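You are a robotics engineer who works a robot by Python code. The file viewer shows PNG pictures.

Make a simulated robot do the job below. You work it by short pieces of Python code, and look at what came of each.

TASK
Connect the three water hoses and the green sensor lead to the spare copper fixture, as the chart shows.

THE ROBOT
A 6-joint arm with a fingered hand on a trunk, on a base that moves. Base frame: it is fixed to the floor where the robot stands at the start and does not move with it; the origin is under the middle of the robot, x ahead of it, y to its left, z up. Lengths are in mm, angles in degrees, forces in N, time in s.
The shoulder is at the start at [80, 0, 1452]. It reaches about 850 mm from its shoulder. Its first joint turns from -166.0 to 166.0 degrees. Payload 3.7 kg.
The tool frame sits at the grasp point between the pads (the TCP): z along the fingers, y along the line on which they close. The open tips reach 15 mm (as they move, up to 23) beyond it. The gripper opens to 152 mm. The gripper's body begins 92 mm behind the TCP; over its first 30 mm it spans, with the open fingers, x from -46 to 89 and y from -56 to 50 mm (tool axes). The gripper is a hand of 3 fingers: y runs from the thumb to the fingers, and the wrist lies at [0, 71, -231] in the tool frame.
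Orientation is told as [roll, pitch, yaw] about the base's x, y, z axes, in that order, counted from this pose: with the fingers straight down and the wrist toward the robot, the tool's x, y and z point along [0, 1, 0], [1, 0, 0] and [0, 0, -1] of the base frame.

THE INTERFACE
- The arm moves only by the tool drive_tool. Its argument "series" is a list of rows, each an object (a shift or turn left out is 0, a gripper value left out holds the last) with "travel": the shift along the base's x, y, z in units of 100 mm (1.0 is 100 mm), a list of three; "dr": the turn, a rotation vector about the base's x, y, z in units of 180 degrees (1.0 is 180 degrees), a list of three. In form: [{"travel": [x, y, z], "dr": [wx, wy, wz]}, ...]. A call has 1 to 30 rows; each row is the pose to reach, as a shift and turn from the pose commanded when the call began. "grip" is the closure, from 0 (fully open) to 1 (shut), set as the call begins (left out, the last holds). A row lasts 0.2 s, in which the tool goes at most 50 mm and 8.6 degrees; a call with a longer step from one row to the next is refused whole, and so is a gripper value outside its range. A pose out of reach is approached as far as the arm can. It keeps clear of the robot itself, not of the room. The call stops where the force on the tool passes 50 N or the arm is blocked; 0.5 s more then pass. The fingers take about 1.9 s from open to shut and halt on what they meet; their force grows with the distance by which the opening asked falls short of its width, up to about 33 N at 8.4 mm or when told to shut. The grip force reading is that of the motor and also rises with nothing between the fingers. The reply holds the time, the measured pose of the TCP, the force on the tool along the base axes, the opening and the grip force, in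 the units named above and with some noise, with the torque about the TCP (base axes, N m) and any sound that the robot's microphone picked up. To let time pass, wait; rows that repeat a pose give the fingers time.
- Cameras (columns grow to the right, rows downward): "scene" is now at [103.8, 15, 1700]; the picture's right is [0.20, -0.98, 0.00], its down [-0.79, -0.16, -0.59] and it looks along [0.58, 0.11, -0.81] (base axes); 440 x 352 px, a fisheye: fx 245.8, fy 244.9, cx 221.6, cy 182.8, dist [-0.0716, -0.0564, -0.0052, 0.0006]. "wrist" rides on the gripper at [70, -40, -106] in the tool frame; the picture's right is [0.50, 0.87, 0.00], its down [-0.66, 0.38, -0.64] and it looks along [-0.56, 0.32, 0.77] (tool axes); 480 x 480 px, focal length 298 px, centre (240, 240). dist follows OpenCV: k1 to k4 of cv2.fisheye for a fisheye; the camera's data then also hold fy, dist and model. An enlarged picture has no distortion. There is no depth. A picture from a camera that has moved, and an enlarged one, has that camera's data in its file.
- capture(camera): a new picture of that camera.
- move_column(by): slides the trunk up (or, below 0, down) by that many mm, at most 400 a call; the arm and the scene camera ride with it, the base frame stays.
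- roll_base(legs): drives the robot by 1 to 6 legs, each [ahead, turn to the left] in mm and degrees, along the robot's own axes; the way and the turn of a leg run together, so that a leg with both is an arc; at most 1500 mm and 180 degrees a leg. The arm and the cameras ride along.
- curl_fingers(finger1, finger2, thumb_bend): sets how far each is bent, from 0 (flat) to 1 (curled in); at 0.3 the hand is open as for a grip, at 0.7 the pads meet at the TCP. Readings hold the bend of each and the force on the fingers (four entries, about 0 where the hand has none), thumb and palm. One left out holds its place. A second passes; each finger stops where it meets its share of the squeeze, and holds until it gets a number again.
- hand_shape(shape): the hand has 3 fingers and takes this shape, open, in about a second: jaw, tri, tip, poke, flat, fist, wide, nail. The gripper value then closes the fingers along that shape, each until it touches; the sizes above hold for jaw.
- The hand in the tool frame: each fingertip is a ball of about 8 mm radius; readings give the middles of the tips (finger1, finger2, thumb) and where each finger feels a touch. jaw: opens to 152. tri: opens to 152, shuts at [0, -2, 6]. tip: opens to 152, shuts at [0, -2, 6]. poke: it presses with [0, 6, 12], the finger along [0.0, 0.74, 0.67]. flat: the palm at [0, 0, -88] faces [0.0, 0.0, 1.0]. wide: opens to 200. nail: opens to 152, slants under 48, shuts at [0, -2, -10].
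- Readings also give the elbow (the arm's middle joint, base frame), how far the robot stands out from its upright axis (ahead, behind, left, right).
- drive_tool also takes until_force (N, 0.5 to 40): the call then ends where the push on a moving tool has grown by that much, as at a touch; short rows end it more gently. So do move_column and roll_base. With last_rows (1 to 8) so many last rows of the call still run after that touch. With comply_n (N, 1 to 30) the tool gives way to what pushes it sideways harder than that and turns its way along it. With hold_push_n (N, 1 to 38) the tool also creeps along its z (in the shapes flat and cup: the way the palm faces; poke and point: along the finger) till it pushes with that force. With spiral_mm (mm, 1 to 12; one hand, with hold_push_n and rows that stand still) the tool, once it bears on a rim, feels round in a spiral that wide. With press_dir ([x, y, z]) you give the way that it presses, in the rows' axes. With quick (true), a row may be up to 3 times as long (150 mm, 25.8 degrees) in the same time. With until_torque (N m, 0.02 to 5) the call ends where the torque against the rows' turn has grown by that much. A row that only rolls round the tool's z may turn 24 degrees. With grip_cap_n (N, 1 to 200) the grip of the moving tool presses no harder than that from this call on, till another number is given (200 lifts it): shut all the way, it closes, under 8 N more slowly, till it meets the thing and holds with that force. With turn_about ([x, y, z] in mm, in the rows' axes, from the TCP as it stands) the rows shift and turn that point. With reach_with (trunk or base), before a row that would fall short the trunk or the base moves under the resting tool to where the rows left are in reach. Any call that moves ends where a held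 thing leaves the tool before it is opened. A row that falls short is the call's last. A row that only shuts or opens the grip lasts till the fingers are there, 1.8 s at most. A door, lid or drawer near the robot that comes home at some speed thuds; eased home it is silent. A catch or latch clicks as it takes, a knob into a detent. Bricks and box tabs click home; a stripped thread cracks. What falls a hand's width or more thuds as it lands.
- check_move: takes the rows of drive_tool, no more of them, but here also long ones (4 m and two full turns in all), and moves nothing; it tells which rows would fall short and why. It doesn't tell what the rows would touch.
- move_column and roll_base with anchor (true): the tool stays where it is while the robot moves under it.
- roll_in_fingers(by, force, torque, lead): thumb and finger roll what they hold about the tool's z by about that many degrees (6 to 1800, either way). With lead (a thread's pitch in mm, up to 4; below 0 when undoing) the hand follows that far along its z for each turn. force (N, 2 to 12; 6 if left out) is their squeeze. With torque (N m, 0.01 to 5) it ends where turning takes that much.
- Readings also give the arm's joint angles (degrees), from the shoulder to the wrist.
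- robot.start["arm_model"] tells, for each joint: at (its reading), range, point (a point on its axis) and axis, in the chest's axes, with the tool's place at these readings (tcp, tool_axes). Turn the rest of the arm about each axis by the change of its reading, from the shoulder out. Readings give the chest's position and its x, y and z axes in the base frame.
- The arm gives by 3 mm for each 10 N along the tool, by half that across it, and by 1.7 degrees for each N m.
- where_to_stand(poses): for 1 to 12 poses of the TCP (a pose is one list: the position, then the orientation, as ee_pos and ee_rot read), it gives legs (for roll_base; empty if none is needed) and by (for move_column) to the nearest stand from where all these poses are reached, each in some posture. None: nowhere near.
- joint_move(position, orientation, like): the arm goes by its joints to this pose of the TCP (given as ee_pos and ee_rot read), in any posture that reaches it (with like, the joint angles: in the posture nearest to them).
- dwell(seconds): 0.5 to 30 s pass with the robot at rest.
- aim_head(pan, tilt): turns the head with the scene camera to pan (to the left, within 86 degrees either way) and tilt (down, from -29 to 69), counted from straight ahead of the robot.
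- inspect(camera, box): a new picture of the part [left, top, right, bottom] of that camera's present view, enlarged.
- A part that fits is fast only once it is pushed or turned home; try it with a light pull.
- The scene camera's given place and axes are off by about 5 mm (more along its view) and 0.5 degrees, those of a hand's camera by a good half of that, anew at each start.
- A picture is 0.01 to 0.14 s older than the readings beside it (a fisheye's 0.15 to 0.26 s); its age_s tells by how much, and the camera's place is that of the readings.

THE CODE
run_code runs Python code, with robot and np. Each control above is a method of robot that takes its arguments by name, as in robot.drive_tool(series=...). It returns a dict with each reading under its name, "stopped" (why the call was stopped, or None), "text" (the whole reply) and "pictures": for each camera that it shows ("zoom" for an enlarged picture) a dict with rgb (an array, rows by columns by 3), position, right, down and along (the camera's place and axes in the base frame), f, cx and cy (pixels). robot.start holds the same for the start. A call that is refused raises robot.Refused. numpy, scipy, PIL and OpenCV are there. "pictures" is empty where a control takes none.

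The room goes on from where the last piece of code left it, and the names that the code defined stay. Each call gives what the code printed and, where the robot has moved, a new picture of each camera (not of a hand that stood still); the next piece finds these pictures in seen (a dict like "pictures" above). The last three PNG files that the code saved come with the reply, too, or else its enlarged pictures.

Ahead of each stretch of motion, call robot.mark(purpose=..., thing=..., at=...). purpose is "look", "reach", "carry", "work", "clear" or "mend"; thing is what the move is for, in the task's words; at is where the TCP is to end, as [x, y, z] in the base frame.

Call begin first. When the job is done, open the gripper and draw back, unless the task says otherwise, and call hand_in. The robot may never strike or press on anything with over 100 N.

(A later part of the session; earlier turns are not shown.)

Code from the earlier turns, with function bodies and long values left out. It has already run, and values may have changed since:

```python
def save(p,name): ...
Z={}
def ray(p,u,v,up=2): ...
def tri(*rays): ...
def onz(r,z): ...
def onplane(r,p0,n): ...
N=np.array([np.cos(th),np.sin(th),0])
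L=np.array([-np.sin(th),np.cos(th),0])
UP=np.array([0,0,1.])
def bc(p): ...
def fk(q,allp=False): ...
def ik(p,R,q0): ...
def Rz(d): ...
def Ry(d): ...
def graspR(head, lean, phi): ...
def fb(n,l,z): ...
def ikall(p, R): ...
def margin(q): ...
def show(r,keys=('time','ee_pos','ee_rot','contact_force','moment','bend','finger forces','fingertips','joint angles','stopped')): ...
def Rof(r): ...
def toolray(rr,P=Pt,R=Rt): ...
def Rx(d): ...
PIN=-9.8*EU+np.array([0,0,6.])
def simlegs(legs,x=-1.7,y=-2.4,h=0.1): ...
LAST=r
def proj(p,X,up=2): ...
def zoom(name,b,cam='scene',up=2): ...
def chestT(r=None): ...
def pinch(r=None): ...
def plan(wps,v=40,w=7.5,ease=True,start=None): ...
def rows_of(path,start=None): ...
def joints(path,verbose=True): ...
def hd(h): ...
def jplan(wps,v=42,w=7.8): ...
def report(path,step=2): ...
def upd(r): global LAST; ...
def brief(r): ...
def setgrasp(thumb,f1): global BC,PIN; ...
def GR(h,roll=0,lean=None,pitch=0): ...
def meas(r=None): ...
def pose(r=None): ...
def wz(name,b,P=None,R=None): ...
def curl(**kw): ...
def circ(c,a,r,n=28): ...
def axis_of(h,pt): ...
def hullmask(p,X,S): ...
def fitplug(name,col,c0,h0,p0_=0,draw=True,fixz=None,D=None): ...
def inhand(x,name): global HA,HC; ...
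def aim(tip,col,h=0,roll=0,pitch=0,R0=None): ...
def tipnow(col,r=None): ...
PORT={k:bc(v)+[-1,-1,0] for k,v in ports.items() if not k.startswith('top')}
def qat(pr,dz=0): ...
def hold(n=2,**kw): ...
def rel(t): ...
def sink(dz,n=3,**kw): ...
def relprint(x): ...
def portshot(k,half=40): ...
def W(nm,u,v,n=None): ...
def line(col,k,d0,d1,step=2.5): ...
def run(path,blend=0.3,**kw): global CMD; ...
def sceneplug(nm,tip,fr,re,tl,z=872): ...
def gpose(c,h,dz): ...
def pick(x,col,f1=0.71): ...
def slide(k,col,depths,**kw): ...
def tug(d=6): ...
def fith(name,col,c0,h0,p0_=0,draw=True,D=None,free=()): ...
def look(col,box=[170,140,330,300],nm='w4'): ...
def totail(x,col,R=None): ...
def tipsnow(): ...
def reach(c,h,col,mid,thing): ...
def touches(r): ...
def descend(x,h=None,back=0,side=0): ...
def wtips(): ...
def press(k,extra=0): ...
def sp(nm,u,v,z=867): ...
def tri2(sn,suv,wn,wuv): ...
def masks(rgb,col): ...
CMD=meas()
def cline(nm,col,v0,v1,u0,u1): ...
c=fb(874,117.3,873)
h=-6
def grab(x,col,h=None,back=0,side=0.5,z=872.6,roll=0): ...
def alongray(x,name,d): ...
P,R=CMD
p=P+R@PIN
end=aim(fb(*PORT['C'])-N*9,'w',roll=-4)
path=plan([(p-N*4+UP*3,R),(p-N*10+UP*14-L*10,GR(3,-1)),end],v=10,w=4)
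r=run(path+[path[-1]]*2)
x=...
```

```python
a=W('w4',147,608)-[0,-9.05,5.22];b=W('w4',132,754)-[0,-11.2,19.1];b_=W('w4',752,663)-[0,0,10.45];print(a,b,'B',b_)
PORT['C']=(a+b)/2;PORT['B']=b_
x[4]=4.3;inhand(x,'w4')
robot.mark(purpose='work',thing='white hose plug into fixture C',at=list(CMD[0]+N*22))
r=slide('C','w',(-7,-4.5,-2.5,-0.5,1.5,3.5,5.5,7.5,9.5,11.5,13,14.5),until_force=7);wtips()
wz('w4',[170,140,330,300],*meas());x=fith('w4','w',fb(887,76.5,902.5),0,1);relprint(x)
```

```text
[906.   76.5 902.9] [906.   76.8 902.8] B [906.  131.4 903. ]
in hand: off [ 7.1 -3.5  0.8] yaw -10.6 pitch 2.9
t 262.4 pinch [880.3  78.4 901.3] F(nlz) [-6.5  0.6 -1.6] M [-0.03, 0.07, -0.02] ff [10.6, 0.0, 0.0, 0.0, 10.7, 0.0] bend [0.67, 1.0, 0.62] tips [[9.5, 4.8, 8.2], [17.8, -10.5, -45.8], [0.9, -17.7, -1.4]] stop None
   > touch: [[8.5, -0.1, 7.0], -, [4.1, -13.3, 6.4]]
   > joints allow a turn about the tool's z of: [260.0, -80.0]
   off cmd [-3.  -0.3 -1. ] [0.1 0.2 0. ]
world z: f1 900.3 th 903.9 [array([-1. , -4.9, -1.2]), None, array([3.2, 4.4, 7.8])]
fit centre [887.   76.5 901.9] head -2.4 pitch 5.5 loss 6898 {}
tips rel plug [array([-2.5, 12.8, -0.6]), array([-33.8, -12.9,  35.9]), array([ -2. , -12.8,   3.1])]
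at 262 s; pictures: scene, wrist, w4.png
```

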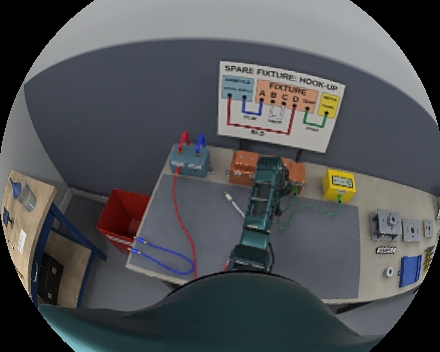

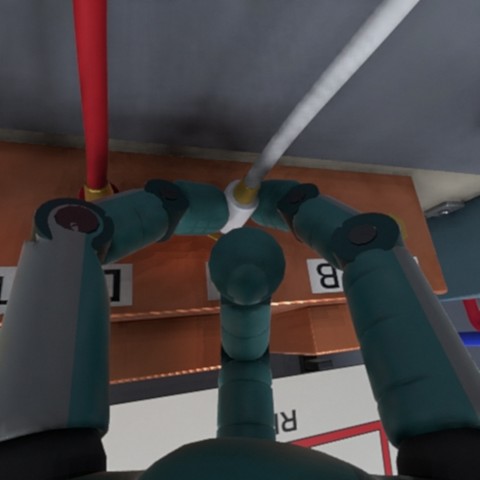

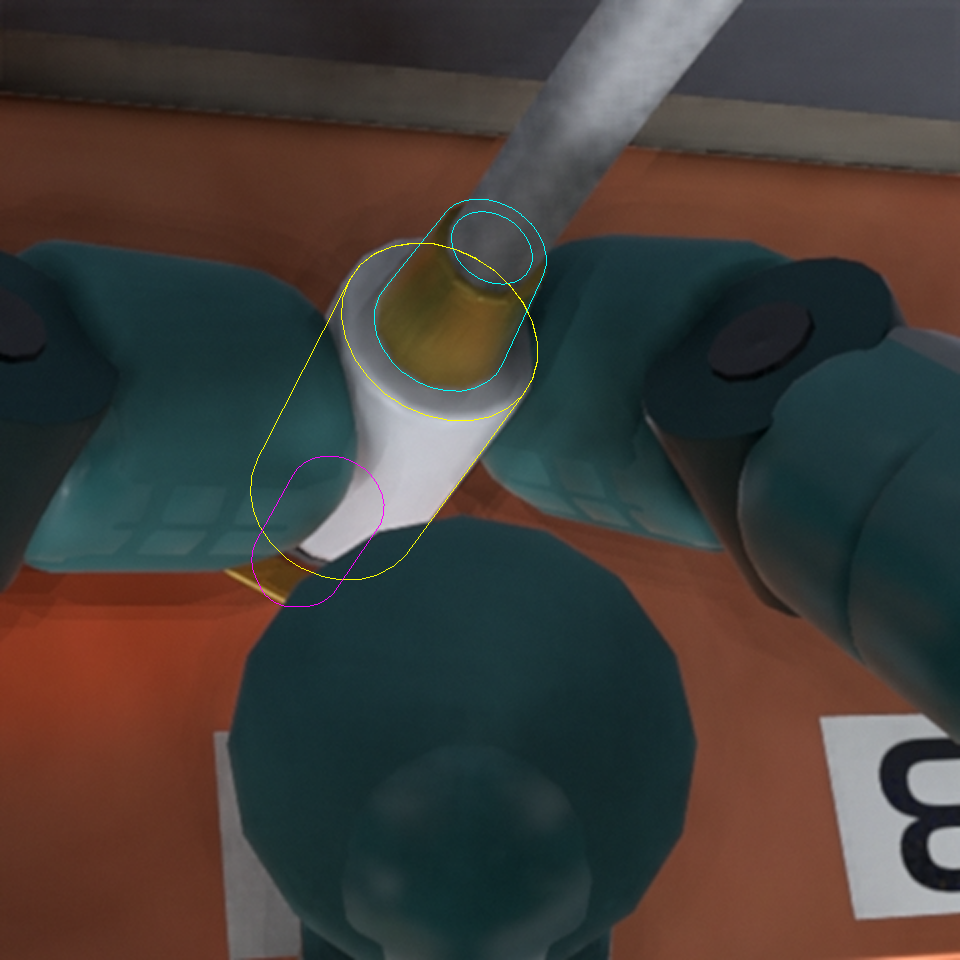

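```python
x[:3]=fb(887,76.7,902.2);x[3]=-2;x[4]=2.5
curl(finger1=0.62,thumb_bend=0.583)
x=totail(x,'w')
```

```text
t 263.7 pinch [884.3  78.2 904.3] F(nlz) [-1.5  0.7 -0.1] M [-0.01, 0.01, 0.0] ff [0.0, 0.0, 0.0, 0.0, 0.0, 0.0] bend [0.62, 1.0, 0.59] tips [[20.3, 11.1, 6.5], [17.8, -10.5, -45.8], [-0.3, -22.5, 0.2]] stop None
t 265.4 pinch [861.4  73.4 899.5] F(nlz) [-0.3  0.4  0.6] M [-0.04, -0.01, 0.01] ff [0.0, 0.1, 0.1, 0.0, 0.0, 0.1] bend [0.62, 1.0, 0.59] tips [[20.0, 11.0, 5.4], [17.8, -10.5, -45.8], [-0.3, -23.0, 1.3]] stop None
   > joints allow a turn about the tool's z of: [250.0, -100.0]
   off cmd [-0.8 -0.9  0. ] [-0.1 -0.1 -0. ]
fit centre [885.   78.3 902.1] head -2.2 pitch 2.2 loss 1928 {}
tips rel plug [array([-27.2,  14.7,  -4.7]), array([-58.9, -10.8,  32. ]), array([-24. , -24.9,  -2.5])]
at 266 s; pictures: scene, wrist, w5.png
```

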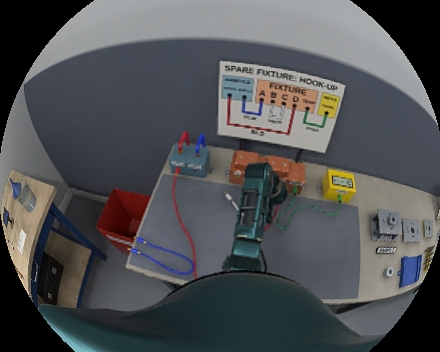

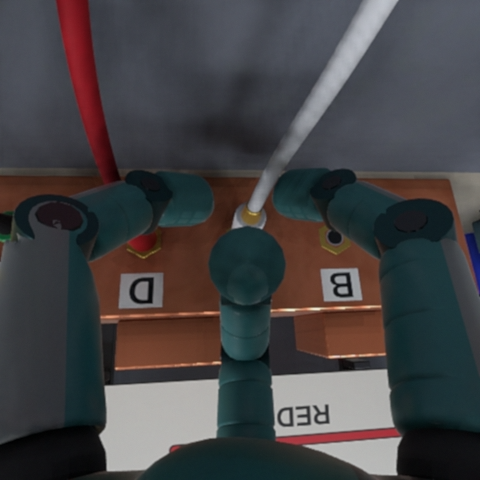

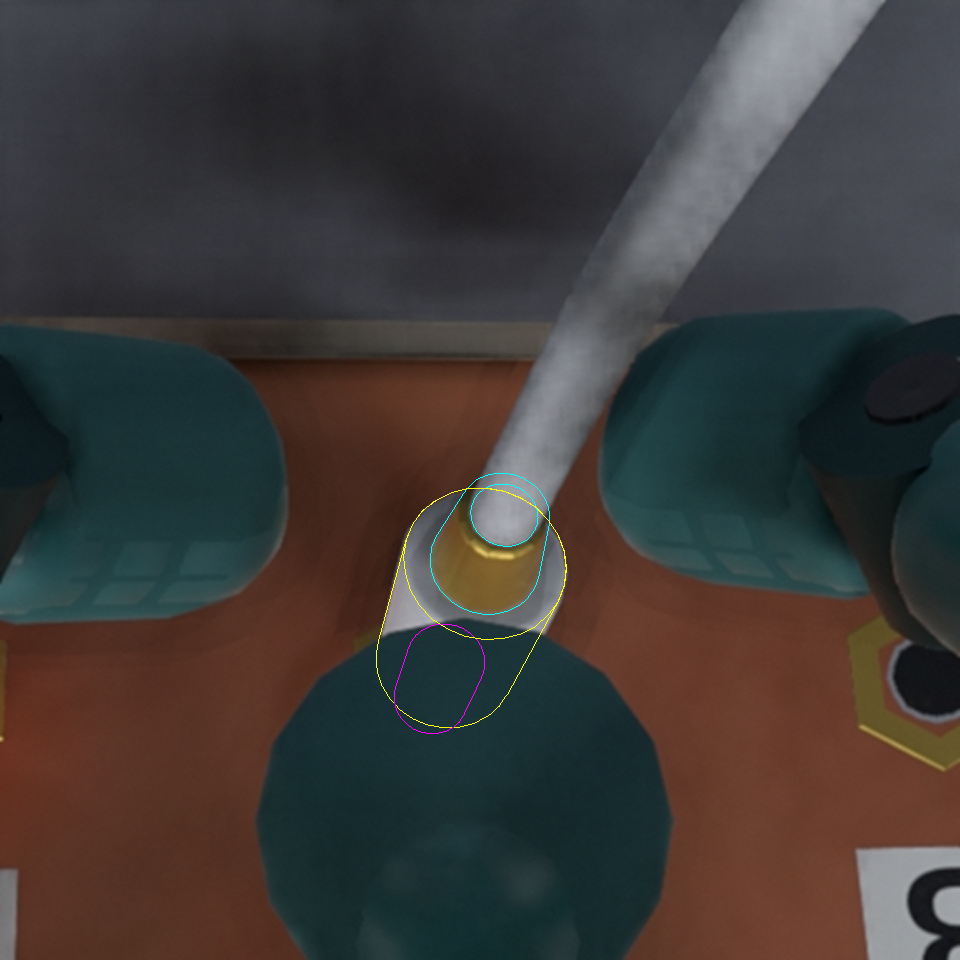

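```python
r=press('C')
if 'snap' in r['text']:
    r=tug(6.5);tipsnow()
```

```text
t 266.8 pinch [860.8  74.9 898.7] F(nlz) [-1.5  1.1 -0. ] M [0.05, 0.04, 0.0] ff [7.0, 0.0, 0.0, 0.0, 7.3, 0.0] bend [0.67, 1.0, 0.68] tips [[11.4, 6.3, 8.1], [17.8, -10.5, -45.8], [-0.2, -7.8, 0.5]] stop None
   > touch: [[7.5, 0.8, 6.8], -, [3.6, -5.0, 6.9]]
f1 [863.8  87.1 896.9] th [863.7  68.7 904.1] mid [863.7  77.9 900.5]
dn dl dz 18.27094930420435 -0.37730918746208886 4.659865685857312
t 268.4 pinch [869.5  73.1 902.3] F(nlz) [-15.6   1.   -2.9] M [-0.01, 0.18, 0.01] ff [9.2, 0.1, 0.0, 0.0, 14.0, 0.0] bend [0.66, 1.0, 0.69] tips [[11.7, 6.1, 9.4], [17.8, -10.5, -45.8], [0.0, -6.6, 0.4]] stop None
   > touch: [[9.5, 1.4, 8.1], -, [3.2, -3.7, 9.7]]
   > joints allow a turn about the tool's z of: [250.0, -100.0]
   > heard: snap
   off cmd [-10.5  -0.5  -2. ] [-0.3  1.1  0. ]
f1 [872.9  85.4 899.1] th [872.7  68.1 908. ] mid [872.8  76.7 903.6]
t 269.4 pinch [866.8  74.3 902.3] F(nlz) [ 5.  -0.6 -1.4] M [0.01, -0.05, -0.08] ff [8.9, 0.0, 0.0, 0.1, 12.7, 0.0] bend [0.66, 1.0, 0.69] tips [[11.7, 6.1, 9.4], [17.8, -10.5, -45.8], [0.9, -6.4, 1.2]] stop None
   > touch: [[8.8, 2.0, 8.8], -, [4.8, -3.5, 9.3]]
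   > joints allow a turn about the tool's z of: [250.0, -100.0]
   off cmd [3.7 1.1 0.2] [ 0.  -0.2 -0.1]
f1 [870.3  86.5 899.3] th [869.7  69.9 907.2] mid [870.   78.2 903.2]
at 269 s; pictures: scene, wrist
```

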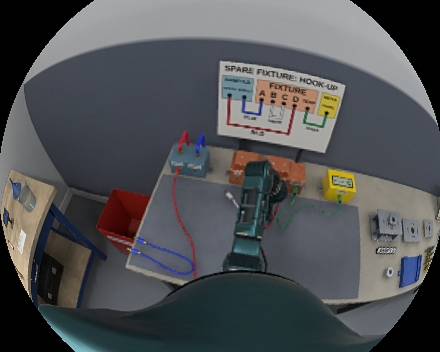

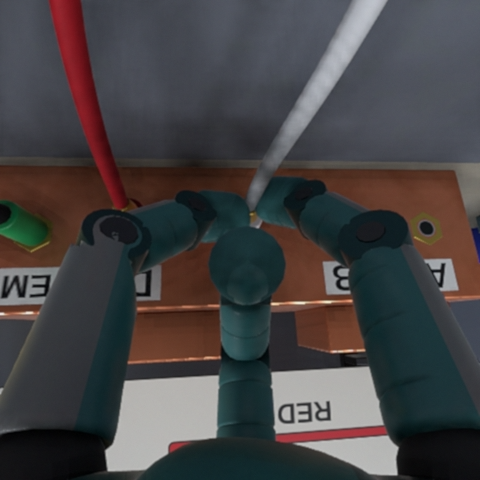

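```python
robot.mark(purpose='clear',thing='white hose plug in C',at=list(CMD[0]))
curl(finger1=0.622,thumb_bend=0.597)
wz('w5',[160,110,340,290],*meas());x=fith('w5','w',fb(893,76.6,902.5),0)
zoom('s2',[210,180,260,230])
```

```text
t 270.3 pinch [863.7  74.6 900.7] F(nlz) [ 1.9 -0.3 -0.7] M [0.01, 0.01, 0.03] ff [0.1, 0.1, 0.0, 0.0, 0.0, 0.1] bend [0.62, 1.0, 0.59] tips [[20.5, 11.5, 6.2], [17.8, -10.5, -45.8], [0.0, -23.5, 1.4]] stop None
fit centre [891.4  77.9 902.1] head -0.2 pitch -0.3 loss 1860 {}
at 270 s; pictures: scene, wrist, w5.png, s2.png
```

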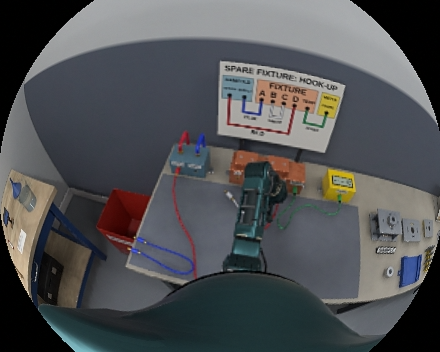

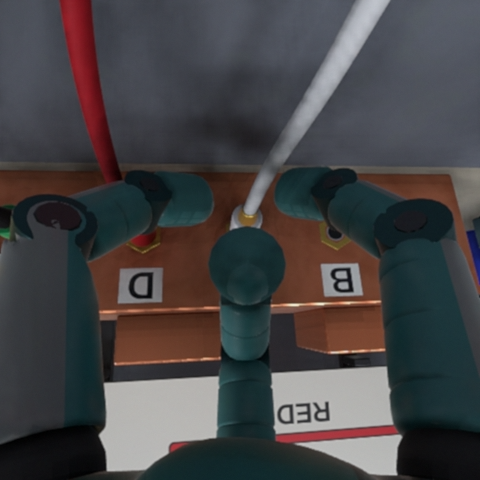

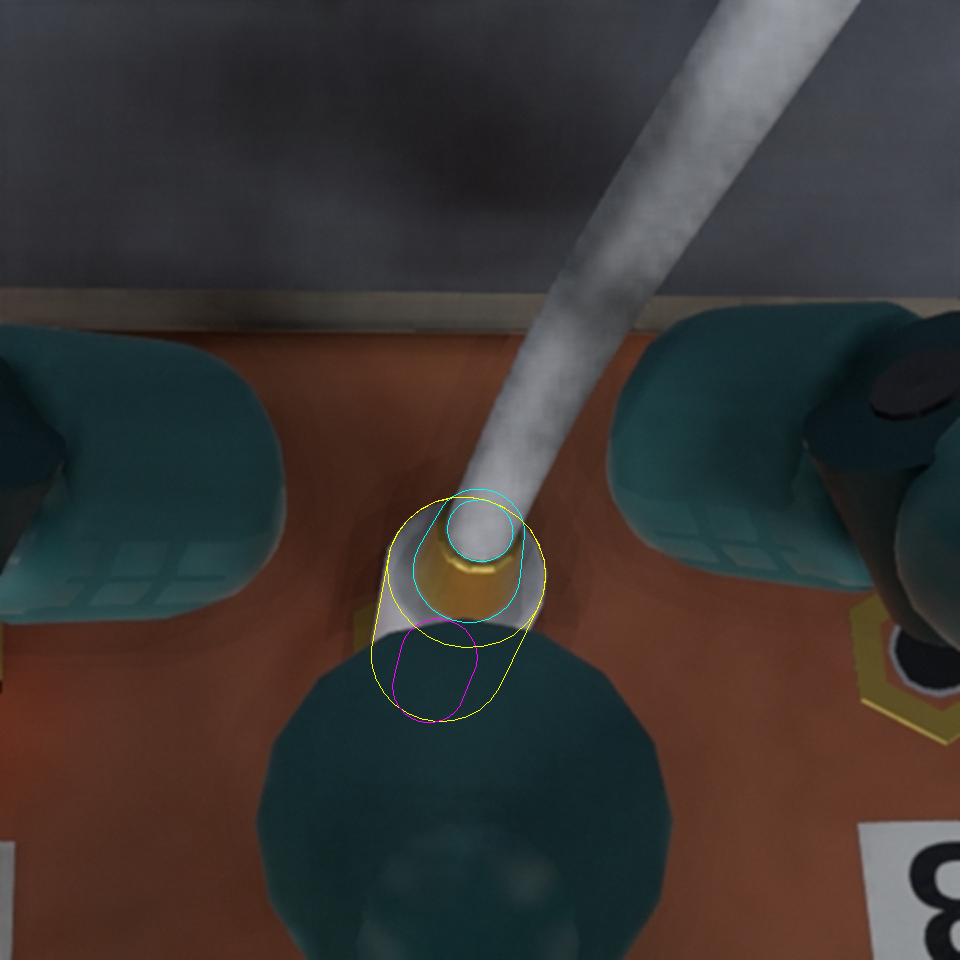

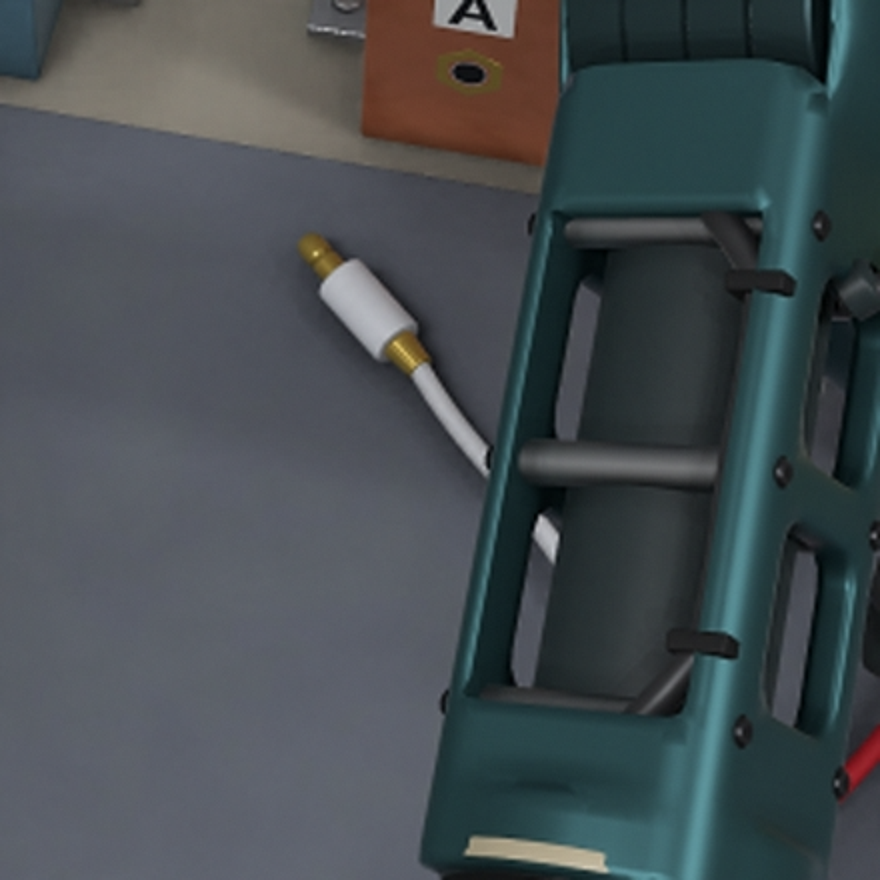

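```python
c,h=sceneplug('s2',(305,236),(339,273),(400,345),(420,366))
P,R=CMD;p=P+R@PIN
path=plan([(p+UP*27-N*5,R),(fb(845,150,925),GR(18)),(gpose(c,h,32)[0]-L*6,GR(h-4)),gpose(c,h,16)],v=40,w=8);joints(path)
robot.mark(purpose='reach',thing='white hose plug',at=list(path[-1][0]))
r=run(path)
wz('w3',[170,100,330,260]);x=fith('w3','w',c,h);relprint(x)
```

```text
[844.5 202.4 872. ] 47.7 [15.4 28.5  8.5]
rows 9 min margin 19.1 max step [2. 2. 0. 5. 4. 3. 7.] end [  -0.   22.    0.   84.   -6.  -77. -102.]
t 272.6 pinch [840.9 198.4 888.7] F(nlz) [ 0.5 -0.2 -1.6] M [0.03, 0.0, -0.03] ff [0.0, 0.0, 0.1, 0.1, 0.0, 0.1] bend [0.62, 1.0, 0.6] tips [[20.5, 11.5, 6.2], [17.8, -10.5, -45.8], [-0.2, -23.0, 0.3]] stop None
   > joints allow a turn about the tool's z of: [290.0, -60.0]
   off cmd [-0.9 -0.4 -0.3] [-0.   0.1  0.1]
fit centre [843.7 202.5 872.3] head 47.1 pitch 1.4 loss 6304 {}
tips rel plug [array([-7.9, 19.8, 16. ]), array([-41.2, -10.6,  49.4]), array([ -5.4, -20.8,  15.2])]
at 273 s; pictures: scene, wrist, w3.png
```

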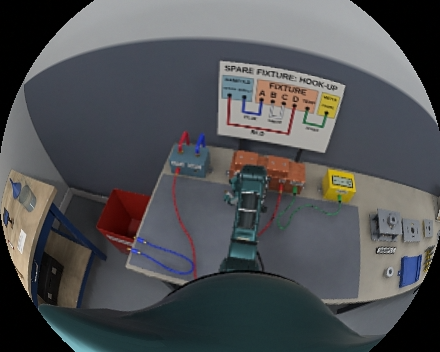

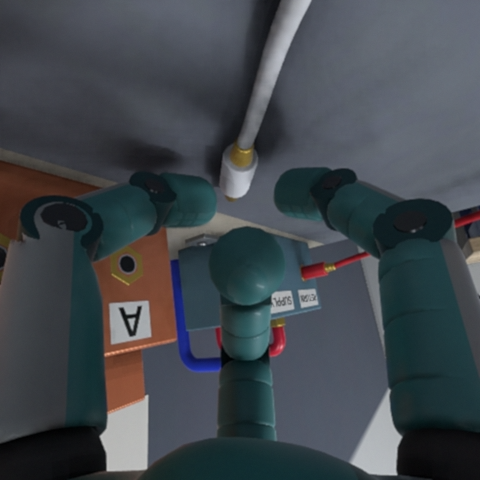

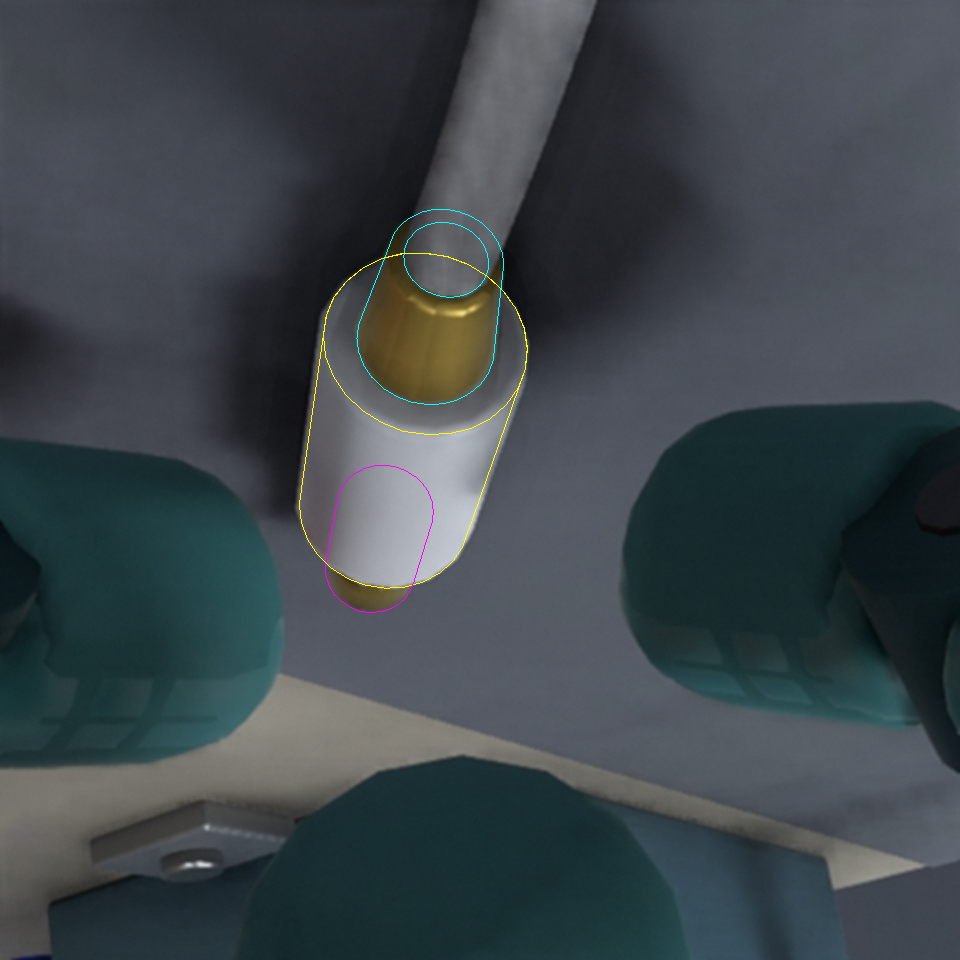

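```python
x=grab(x,'w',h=47.4,z=872.6)
```

```text
t 274.1 pinch [841.1 200.5 872.7] F(nlz) [-0.8  0.3  0.9] M [0.02, 0.01, 0.0] ff [1.4, 0.0, 0.0, 0.0, 0.0, 0.0] bend [0.62, 1.0, 0.6] tips [[20.0, 11.7, 5.4], [17.8, -10.5, -45.8], [-0.1, -21.5, -0.2]] stop None
   > touch: [[22.4, 6.0, 16.1], -, -]
   > joints allow a turn about the tool's z of: [290.0, -50.0]
   off cmd [0.5 1.3 0.2] [ 0.2  0.1 -0.1]
world z: f1 873.2 th 872.3 [array([ 2.4, -5.7, 10.7]), None, None]
t 275.3 pinch [841.7 200.2 871.4] F(nlz) [-0.1 -0.2  0.7] M [-0.02, 0.02, 0.0] ff [8.0, 0.0, 0.0, 0.0, 8.5, 0.0] bend [0.7, 1.0, 0.6] tips [[5.0, 2.4, 6.0], [17.8, -10.5, -45.8], [0.6, -20.3, -1.4]] stop None
   > touch: [[4.9, -1.7, 6.4], -, [3.3, -16.1, 5.7]]
world z: f1 873.9 th 872.1 [array([-0.1, -4.1,  0.4]), None, array([2.7, 4.2, 7.1])]
fit centre [851.8 202.8 871.4] head 30.4 pitch 3.5 loss 9213 {}
tips rel plug [array([-7.5,  9.7,  3.7]), array([-42.8, -17.1,  33.9]), array([ -8.3, -14.5,   1.9])]
in hand: off [ 9.8 -5.9 -1.2] yaw -17.0 pitch 3.5
at 275 s; pictures: scene, wrist, w4.png
```

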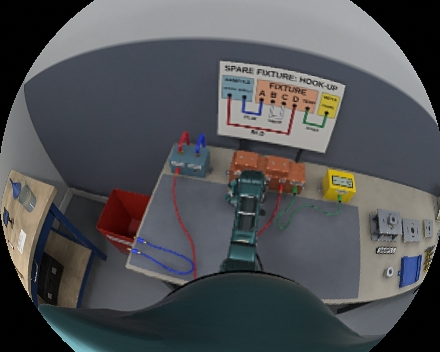

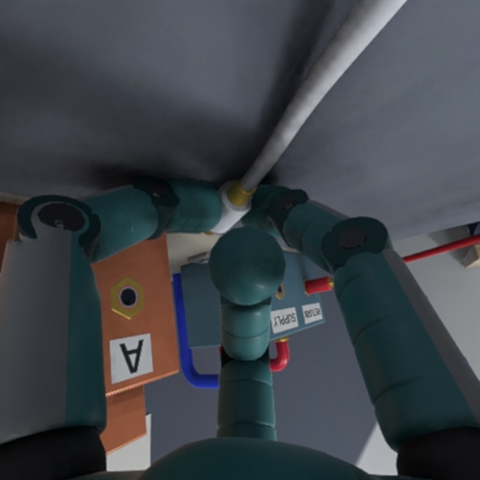

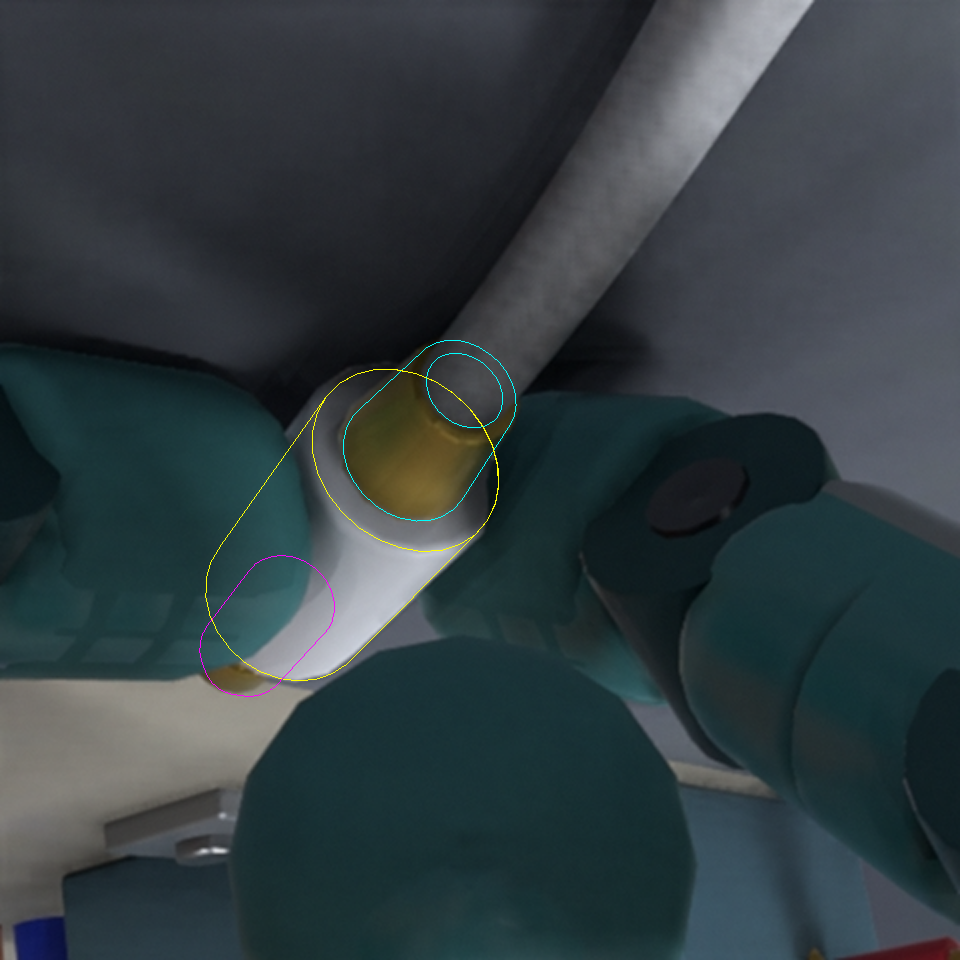

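```python
x=alongray(x,'w4',-4);inhand(x,'w4')
P,R=CMD;p=P+R@PIN
end=aim(fb(*PORT['B'])-N*9,'w',roll=-4);print(bc(end[0]),qat(end))
path=plan([(p+UP*4,R),(p+N*8+UP*14-L*4,GR(42,-1)),(fb(860,172,897),GR(28,-3)),end],v=11,w=4.5);joints(path)
robot.mark(purpose='carry',thing='white hose plug to fixture B',at=list(path[-1][0]))
r=run(path+[path[-1]]*2);wtips()
if not r['stopped']: x=look('w')
```

```text
in hand: off [ 6.1 -6.4  0.1] yaw -17.0 pitch 3.5
[859.8 135.8 902.9] [ -2.  24.   0.  85. -23. -90. -75.]
rows 10 min margin 24.6 max step [1. 1. 0. 1. 3. 3. 4.] end [ -2.  24.   0.  85. -23. -90. -75.]
t 278.0 pinch [860.9 135.8 901.4] F(nlz) [ 0.6  0.  -0.6] M [0.02, 0.0, 0.0] ff [10.7, 0.1, 0.0, 0.0, 11.2, 0.0] bend [0.71, 1.0, 0.62] tips [[5.0, 2.4, 6.0], [17.8, -10.5, -45.8], [0.3, -19.0, 0.4]] stop None
   > touch: [[5.3, -1.9, 7.5], -, [3.9, -16.6, 10.2]]
   > joints allow a turn about the tool's z of: [70.0, -80.0]
   off cmd [ 1.1 -0.  -1.6] [0.  0.1 0.2]
world z: f1 903.1 th 902.4 [array([ 0.3, -4.3,  1.5]), None, array([3.6, 2.4, 9.8])]
fit centre [866.3 132.4 900.4] head 4.2 pitch 2.3 loss 10501 {}
tips rel plug [array([-1.7, 10.6,  3.8]), array([-37.2, -10.9,  38.3]), array([ -3. , -11.9,   3.1])]
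in hand: off [ 5.  -4.9 -2. ] yaw -13.0 pitch 6.2
nose tip [895.7 134.5 901.6]
at 278 s; pictures: scene, wrist, w4.png
```

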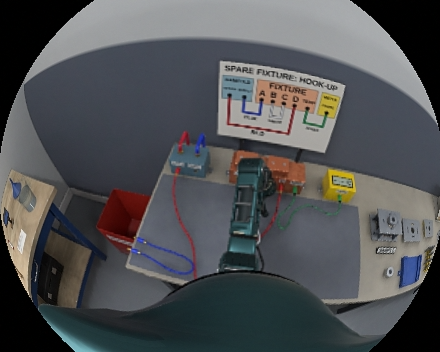

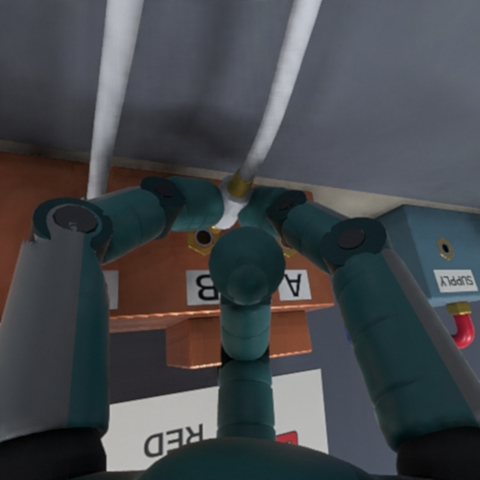

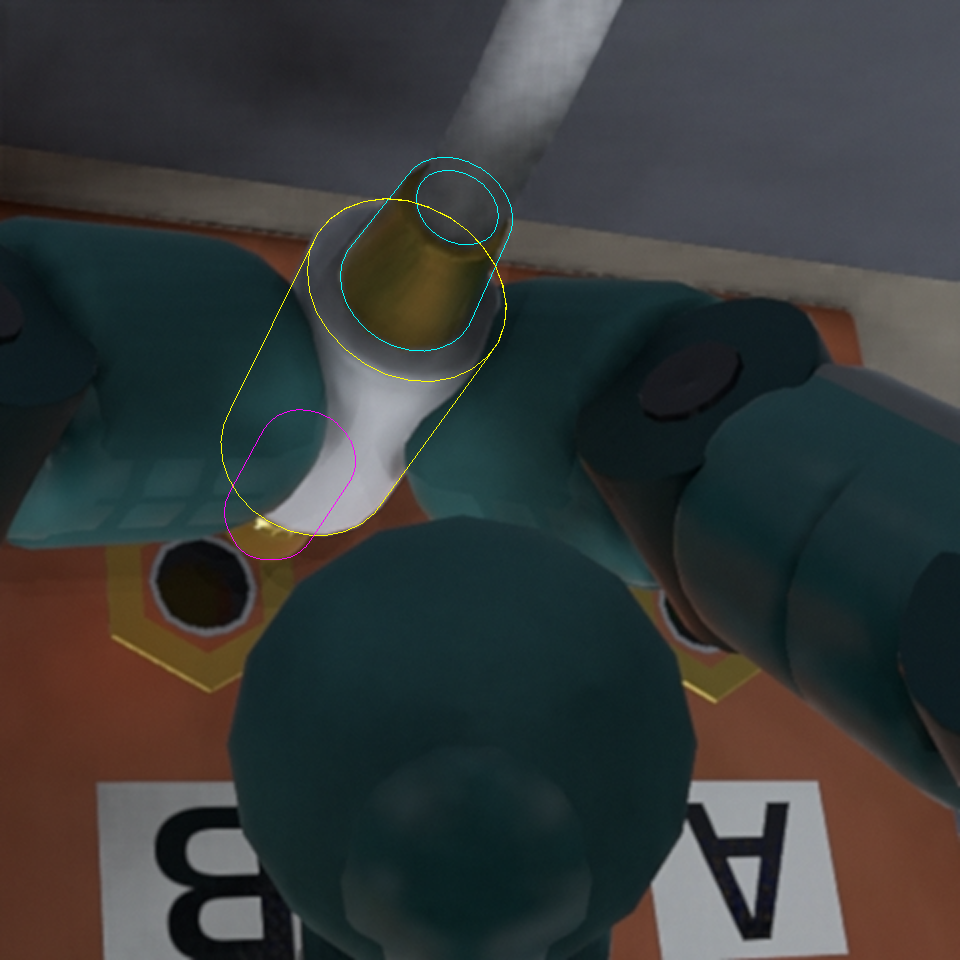

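```python
a=W('w4',203,586);b=W('w4',210,692)-[0,0,10.45];print(a,b,'A',W('w4',716,702)-[0,0,10.45])
PORT['B']=(a+b)/2
robot.mark(purpose='work',thing='white hose plug into fixture B',at=list(CMD[0]+N*22))
r=slide('B','w',(-7.5,-5,-3,-1,1,3,5,7,9,11,12.5),until_force=5.5);wtips()
wz('w4',[170,140,330,300],*meas());x=fith('w4','w',fb(886,PORT['B'][1],902.5),0,1);relprint(x)
```

```text
[906.  132.4 902.9] [906.  132.4 902.8] A [906.  187.5 902.9]
t 280.7 pinch [881.  137.4 908. ] F(nlz) [-0.7  0.5  1.7] M [0.0, -0.03, -0.01] ff [3.1, 0.0, 0.0, 0.0, 0.0, 0.0] bend [0.75, 1.0, 0.61] tips [[-3.0, -1.8, 1.5], [17.8, -10.5, -45.8], [0.0, -20.7, -0.4]] stop stopped in row 11: the held thing left the tool; the commanded pose is now the measured one
   > touch: [[-2.0, -7.7, 12.2], -, -]
   > joints allow a turn about the tool's z of: [250.0, -90.0]
   > stopped in row 11: the held thing left the tool; the commanded pose is now the measured one
   off cmd [-2.3  1.1  2.8] [-0.  -0.2  0.1]
world z: f1 915.0 th 909.1 [array([ 1. , -5.9, 10.7]), None, None]
fit centre [882.6 131.9 897.9] head 0.1 pitch 11.1 loss 16089 {}
tips rel plug [array([10.2,  5. , 17.1]), array([-23.4,  -9.1,  47.5]), array([  3. , -12. ,  11.2])]
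at 281 s; pictures: scene, wrist, w4.png
```

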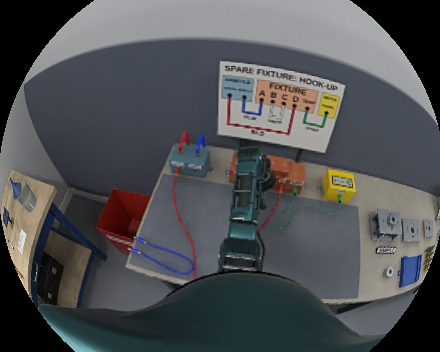

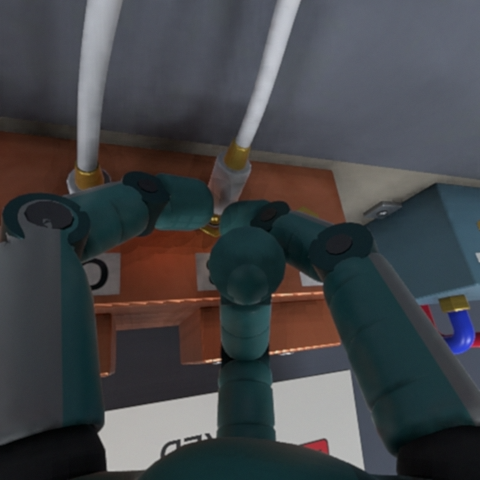

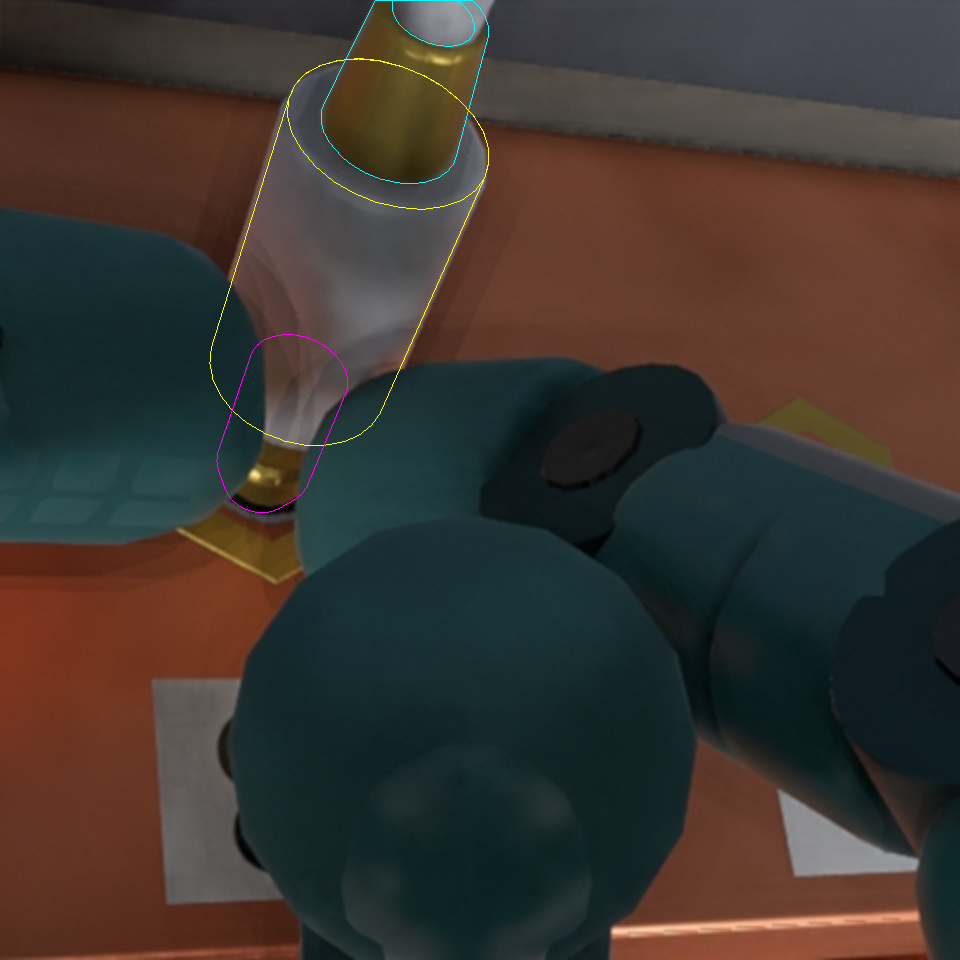

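```python
P,R=CMD
r=run([(P+UP*d,R) for d in (2,4,5)])
curl(finger1=0.62,thumb_bend=0.583)
wz('w4',[150,110,330,290]);x=fith('w4','w',x[:3]+UP,0,8);relprint(x)
```

```text
t 281.8 pinch [880.8 137.3 911.3] F(nlz) [-0.1  0.   0.5] M [0.03, 0.03, 0.03] ff [0.1, 0.0, 0.1, 0.0, 0.0, 0.0] bend [0.75, 1.0, 0.62] tips [[-2.8, -2.1, 2.3], [17.8, -10.5, -45.8], [-0.1, -17.9, 1.5]] stop None
   > joints allow a turn about the tool's z of: [250.0, -90.0]
   off cmd [-0.2 -0.1 -1.7] [-0.   0.3  0.1]
t 282.9 pinch [880.8 137.3 911.2] F(nlz) [0.  0.1 0. ] M [0.02, -0.01, 0.03] ff [0.0, 0.0, 0.0, 0.0, 0.1, 0.0] bend [0.62, 1.0, 0.59] tips [[20.1, 12.5, 5.7], [17.8, -10.5, -45.8], [-0.2, -23.9, 1.6]] stop None
fit centre [881.4 132.3 899.7] head 0.8 pitch 9.8 loss 9345 {}
tips rel plug [array([-6. , 25. , 12.6]), array([-23.1,  -9.2,  50.3]), array([  4.3, -14.9,  11.2])]
at 283 s; pictures: scene, wrist, w4.png
```

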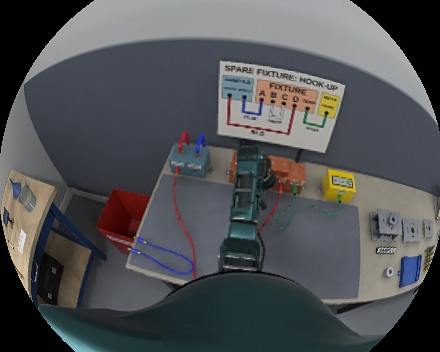

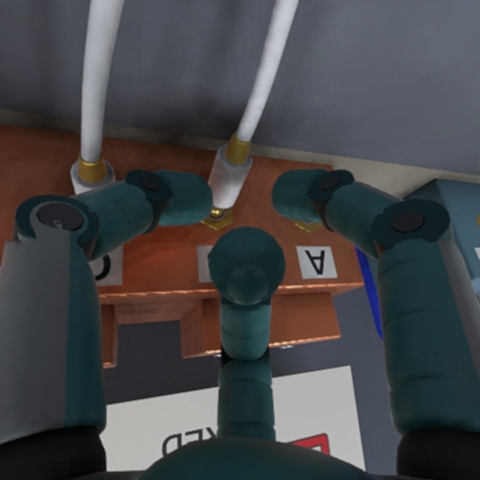

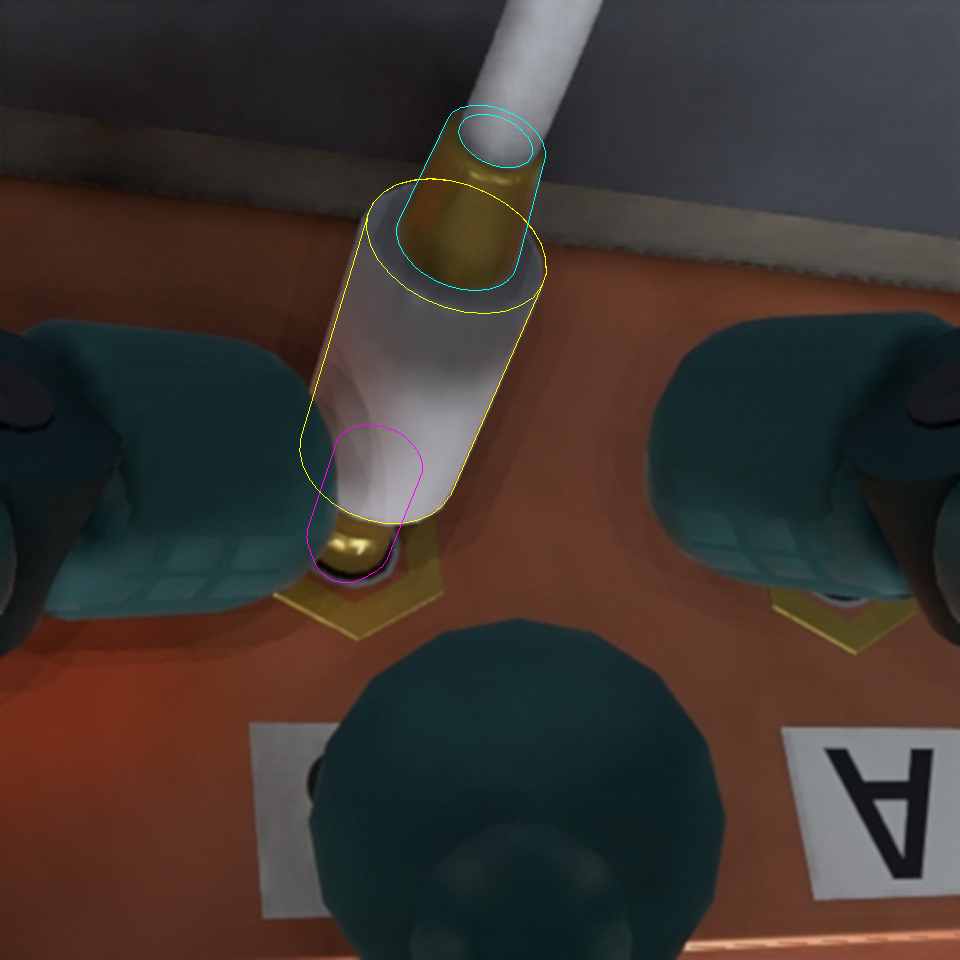

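```python
y=x.copy();y[4]=9.5/0.7;y[3]=1
x=totail(y,'w')
```

```text
t 284.3 pinch [855.9 129.3 892.2] F(nlz) [2.4 0.9 1.7] M [-0.07, 0.0, 0.03] ff [0.0, 0.1, 0.0, 0.1, 0.1, 0.0] bend [0.62, 1.0, 0.6] tips [[20.5, 11.7, 5.8], [17.8, -10.5, -45.8], [-0.3, -24.2, 0.7]] stop None
   > joints allow a turn about the tool's z of: [240.0, -100.0]
   off cmd [-0.9  0.  -1.8] [-0.  -0.   0.1]
fit centre [880.7 131.8 899.2] head 0.1 pitch 9.9 loss 1853 {}
tips rel plug [array([-28.1,  18.2,  -7.6]), array([-55.4,  -6.5,  29.4]), array([-26.9, -22.9,  -5. ])]
at 285 s; pictures: scene, wrist, w5.png
```

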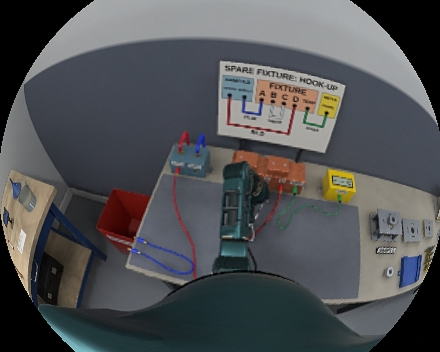

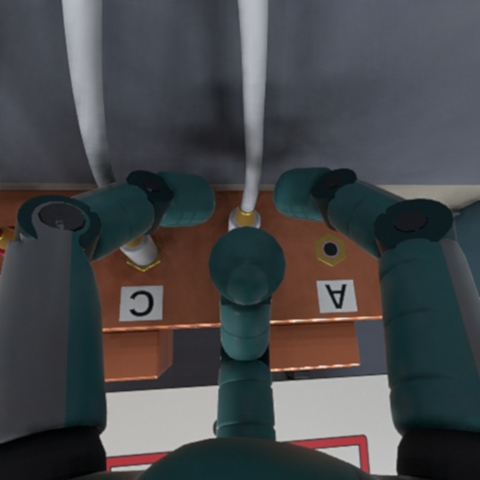

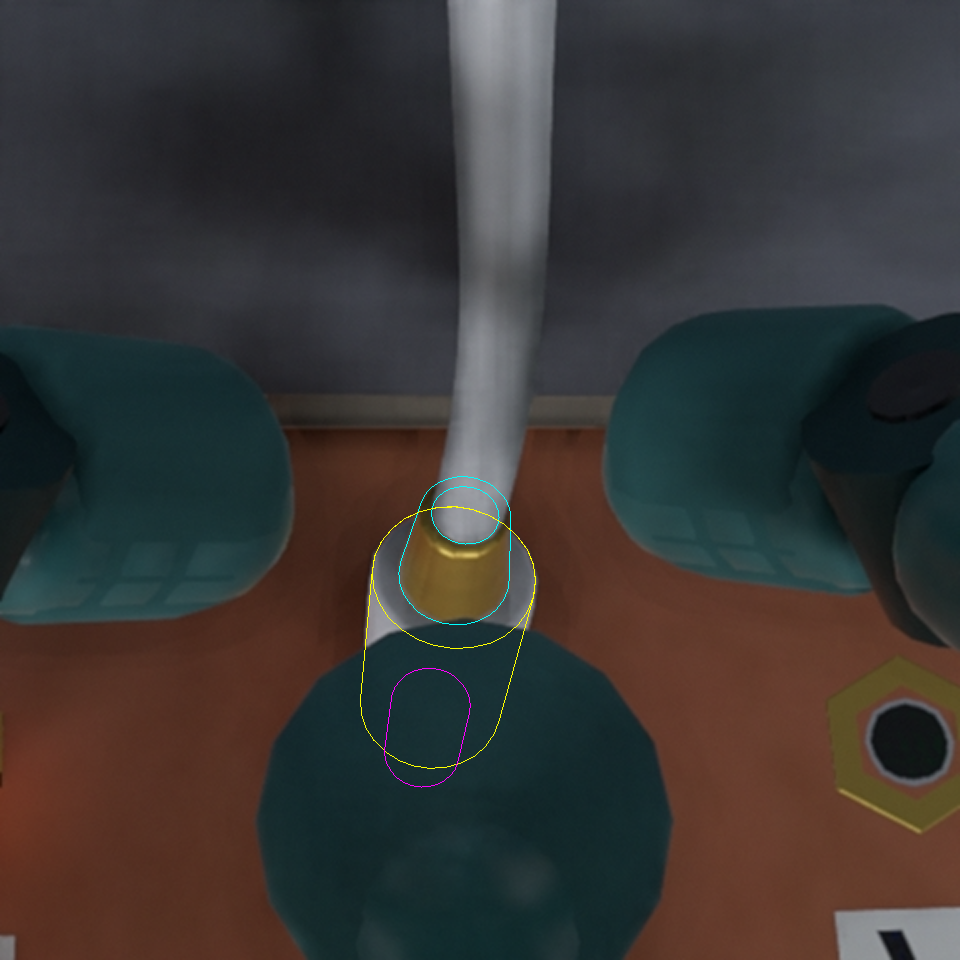

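```python
r=curl(finger1=0.725,thumb_bend=0.68);m=tipsnow()
P,R=CMD;dl=PORT['B'][1]+0.3-m[1];dz=PORT['B'][2]-m[2];dn=872.5-m[0]+9.5
print(dn,dl,dz)
if LAST['finger forces'][0]>4:
    r=run([(P+N*d+UP*dz*f+L*dl*f,R) for d,f in ((1.5,.3),(3,.6),(4.5,.85),(6.5,1),(9,1.05),(11.5,1.1))],until_force=12);tipsnow()
```

```text
t 290.0 pinch [853.5 128.2 892.6] F(nlz) [-1.4 -0.1  0.2] M [-0.01, 0.05, 0.03] ff [4.3, 0.0, 0.0, 0.0, 6.3, 0.0] bend [0.68, 1.0, 0.68] tips [[10.2, 5.8, 7.3], [17.8, -10.5, -45.8], [0.1, -7.6, 0.4]] stop None
   > touch: [[4.9, 2.1, 7.9], -, [1.8, -4.5, 7.7]]
f1 [856.9 139.3 891.9] th [856.2 122.3 898. ] mid [856.5 130.8 895. ]
25.45193450601755 1.9097808469305164 7.886227012347717
t 291.7 pinch [859.3 129.6 900.2] F(nlz) [-10.6   0.1  -1.1] M [-0.02, 0.12, -0.02] ff [3.9, 0.1, 0.1, 0.1, 8.5, 0.1] bend [0.68, 1.0, 0.68] tips [[10.2, 5.8, 7.3], [17.8, -10.5, -45.8], [0.1, -7.6, 0.4]] stop None
   > touch: [[5.1, 0.9, 8.8], -, [2.1, -5.6, 7.7]]
   > joints allow a turn about the tool's z of: [240.0, -110.0]
   off cmd [-8.9 -1.8 -2.6] [-0.   0.9  0.1]
f1 [862.7 140.8 899.5] th [862.1 123.7 905.7] mid [862.4 132.2 902.6]
at 292 s; pictures: scene, wrist
```

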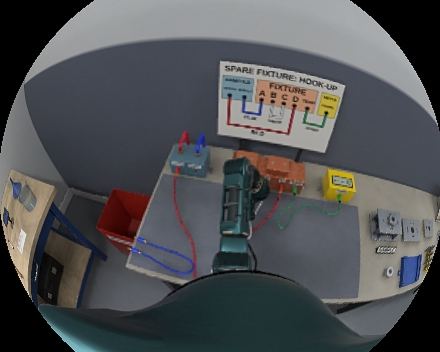

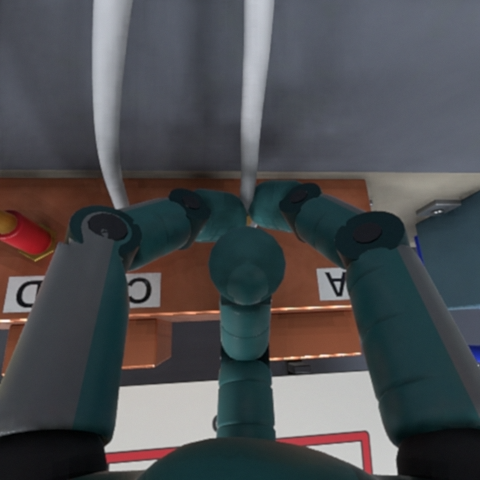

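```python
P,R=CMD
r=run([(P+N*d+UP*d*0.18+L*d*0.05,R) for d in (2.5,5,7,9,10)],until_force=14);tipsnow()
if 'snap' in r['text']:
    r=tug(6.5);tipsnow()
```

```text
t 293.2 pinch [870.5 132.2 900.7] F(nlz) [-12.4  -0.2   3.3] M [-0.05, 0.17, 0.0] ff [7.0, 0.0, 0.0, 0.0, 8.9, 0.0] bend [0.68, 1.0, 0.68] tips [[10.2, 5.8, 7.3], [17.8, -10.5, -45.8], [0.1, -10.6, 1.7]] stop None
   > touch: [[7.2, 0.3, 7.9], -, [2.4, -7.7, 9.2]]
   > joints allow a turn about the tool's z of: [240.0, -110.0]
   > heard: snap
   off cmd [-7.7  0.3 -3.9] [-0.1  0.8  0. ]
f1 [873.8 143.4 900. ] th [872.9 123.8 904.1] mid [873.4 133.6 902.1]
t 294.3 pinch [867.7 130.6 899.2] F(nlz) [ 7.4 -0.5  1. ] M [-0.01, -0.01, -0.04] ff [10.3, 0.1, 0.1, 0.0, 12.5, 0.0] bend [0.68, 1.0, 0.67] tips [[9.0, 5.2, 7.1], [17.8, -10.5, -45.8], [0.6, -8.8, 0.8]] stop None
   > touch: [[6.8, -0.4, 8.1], -, [4.5, -7.6, 8.8]]
   > joints allow a turn about the tool's z of: [240.0, -110.0]
   off cmd [ 3.5 -1.7 -1.4] [ 0.2 -0.3  0. ]
f1 [871.7 140.6 899.1] th [869.8 123.9 903.8] mid [870.7 132.2 901.4]
at 294 s; pictures: scene, wrist
```

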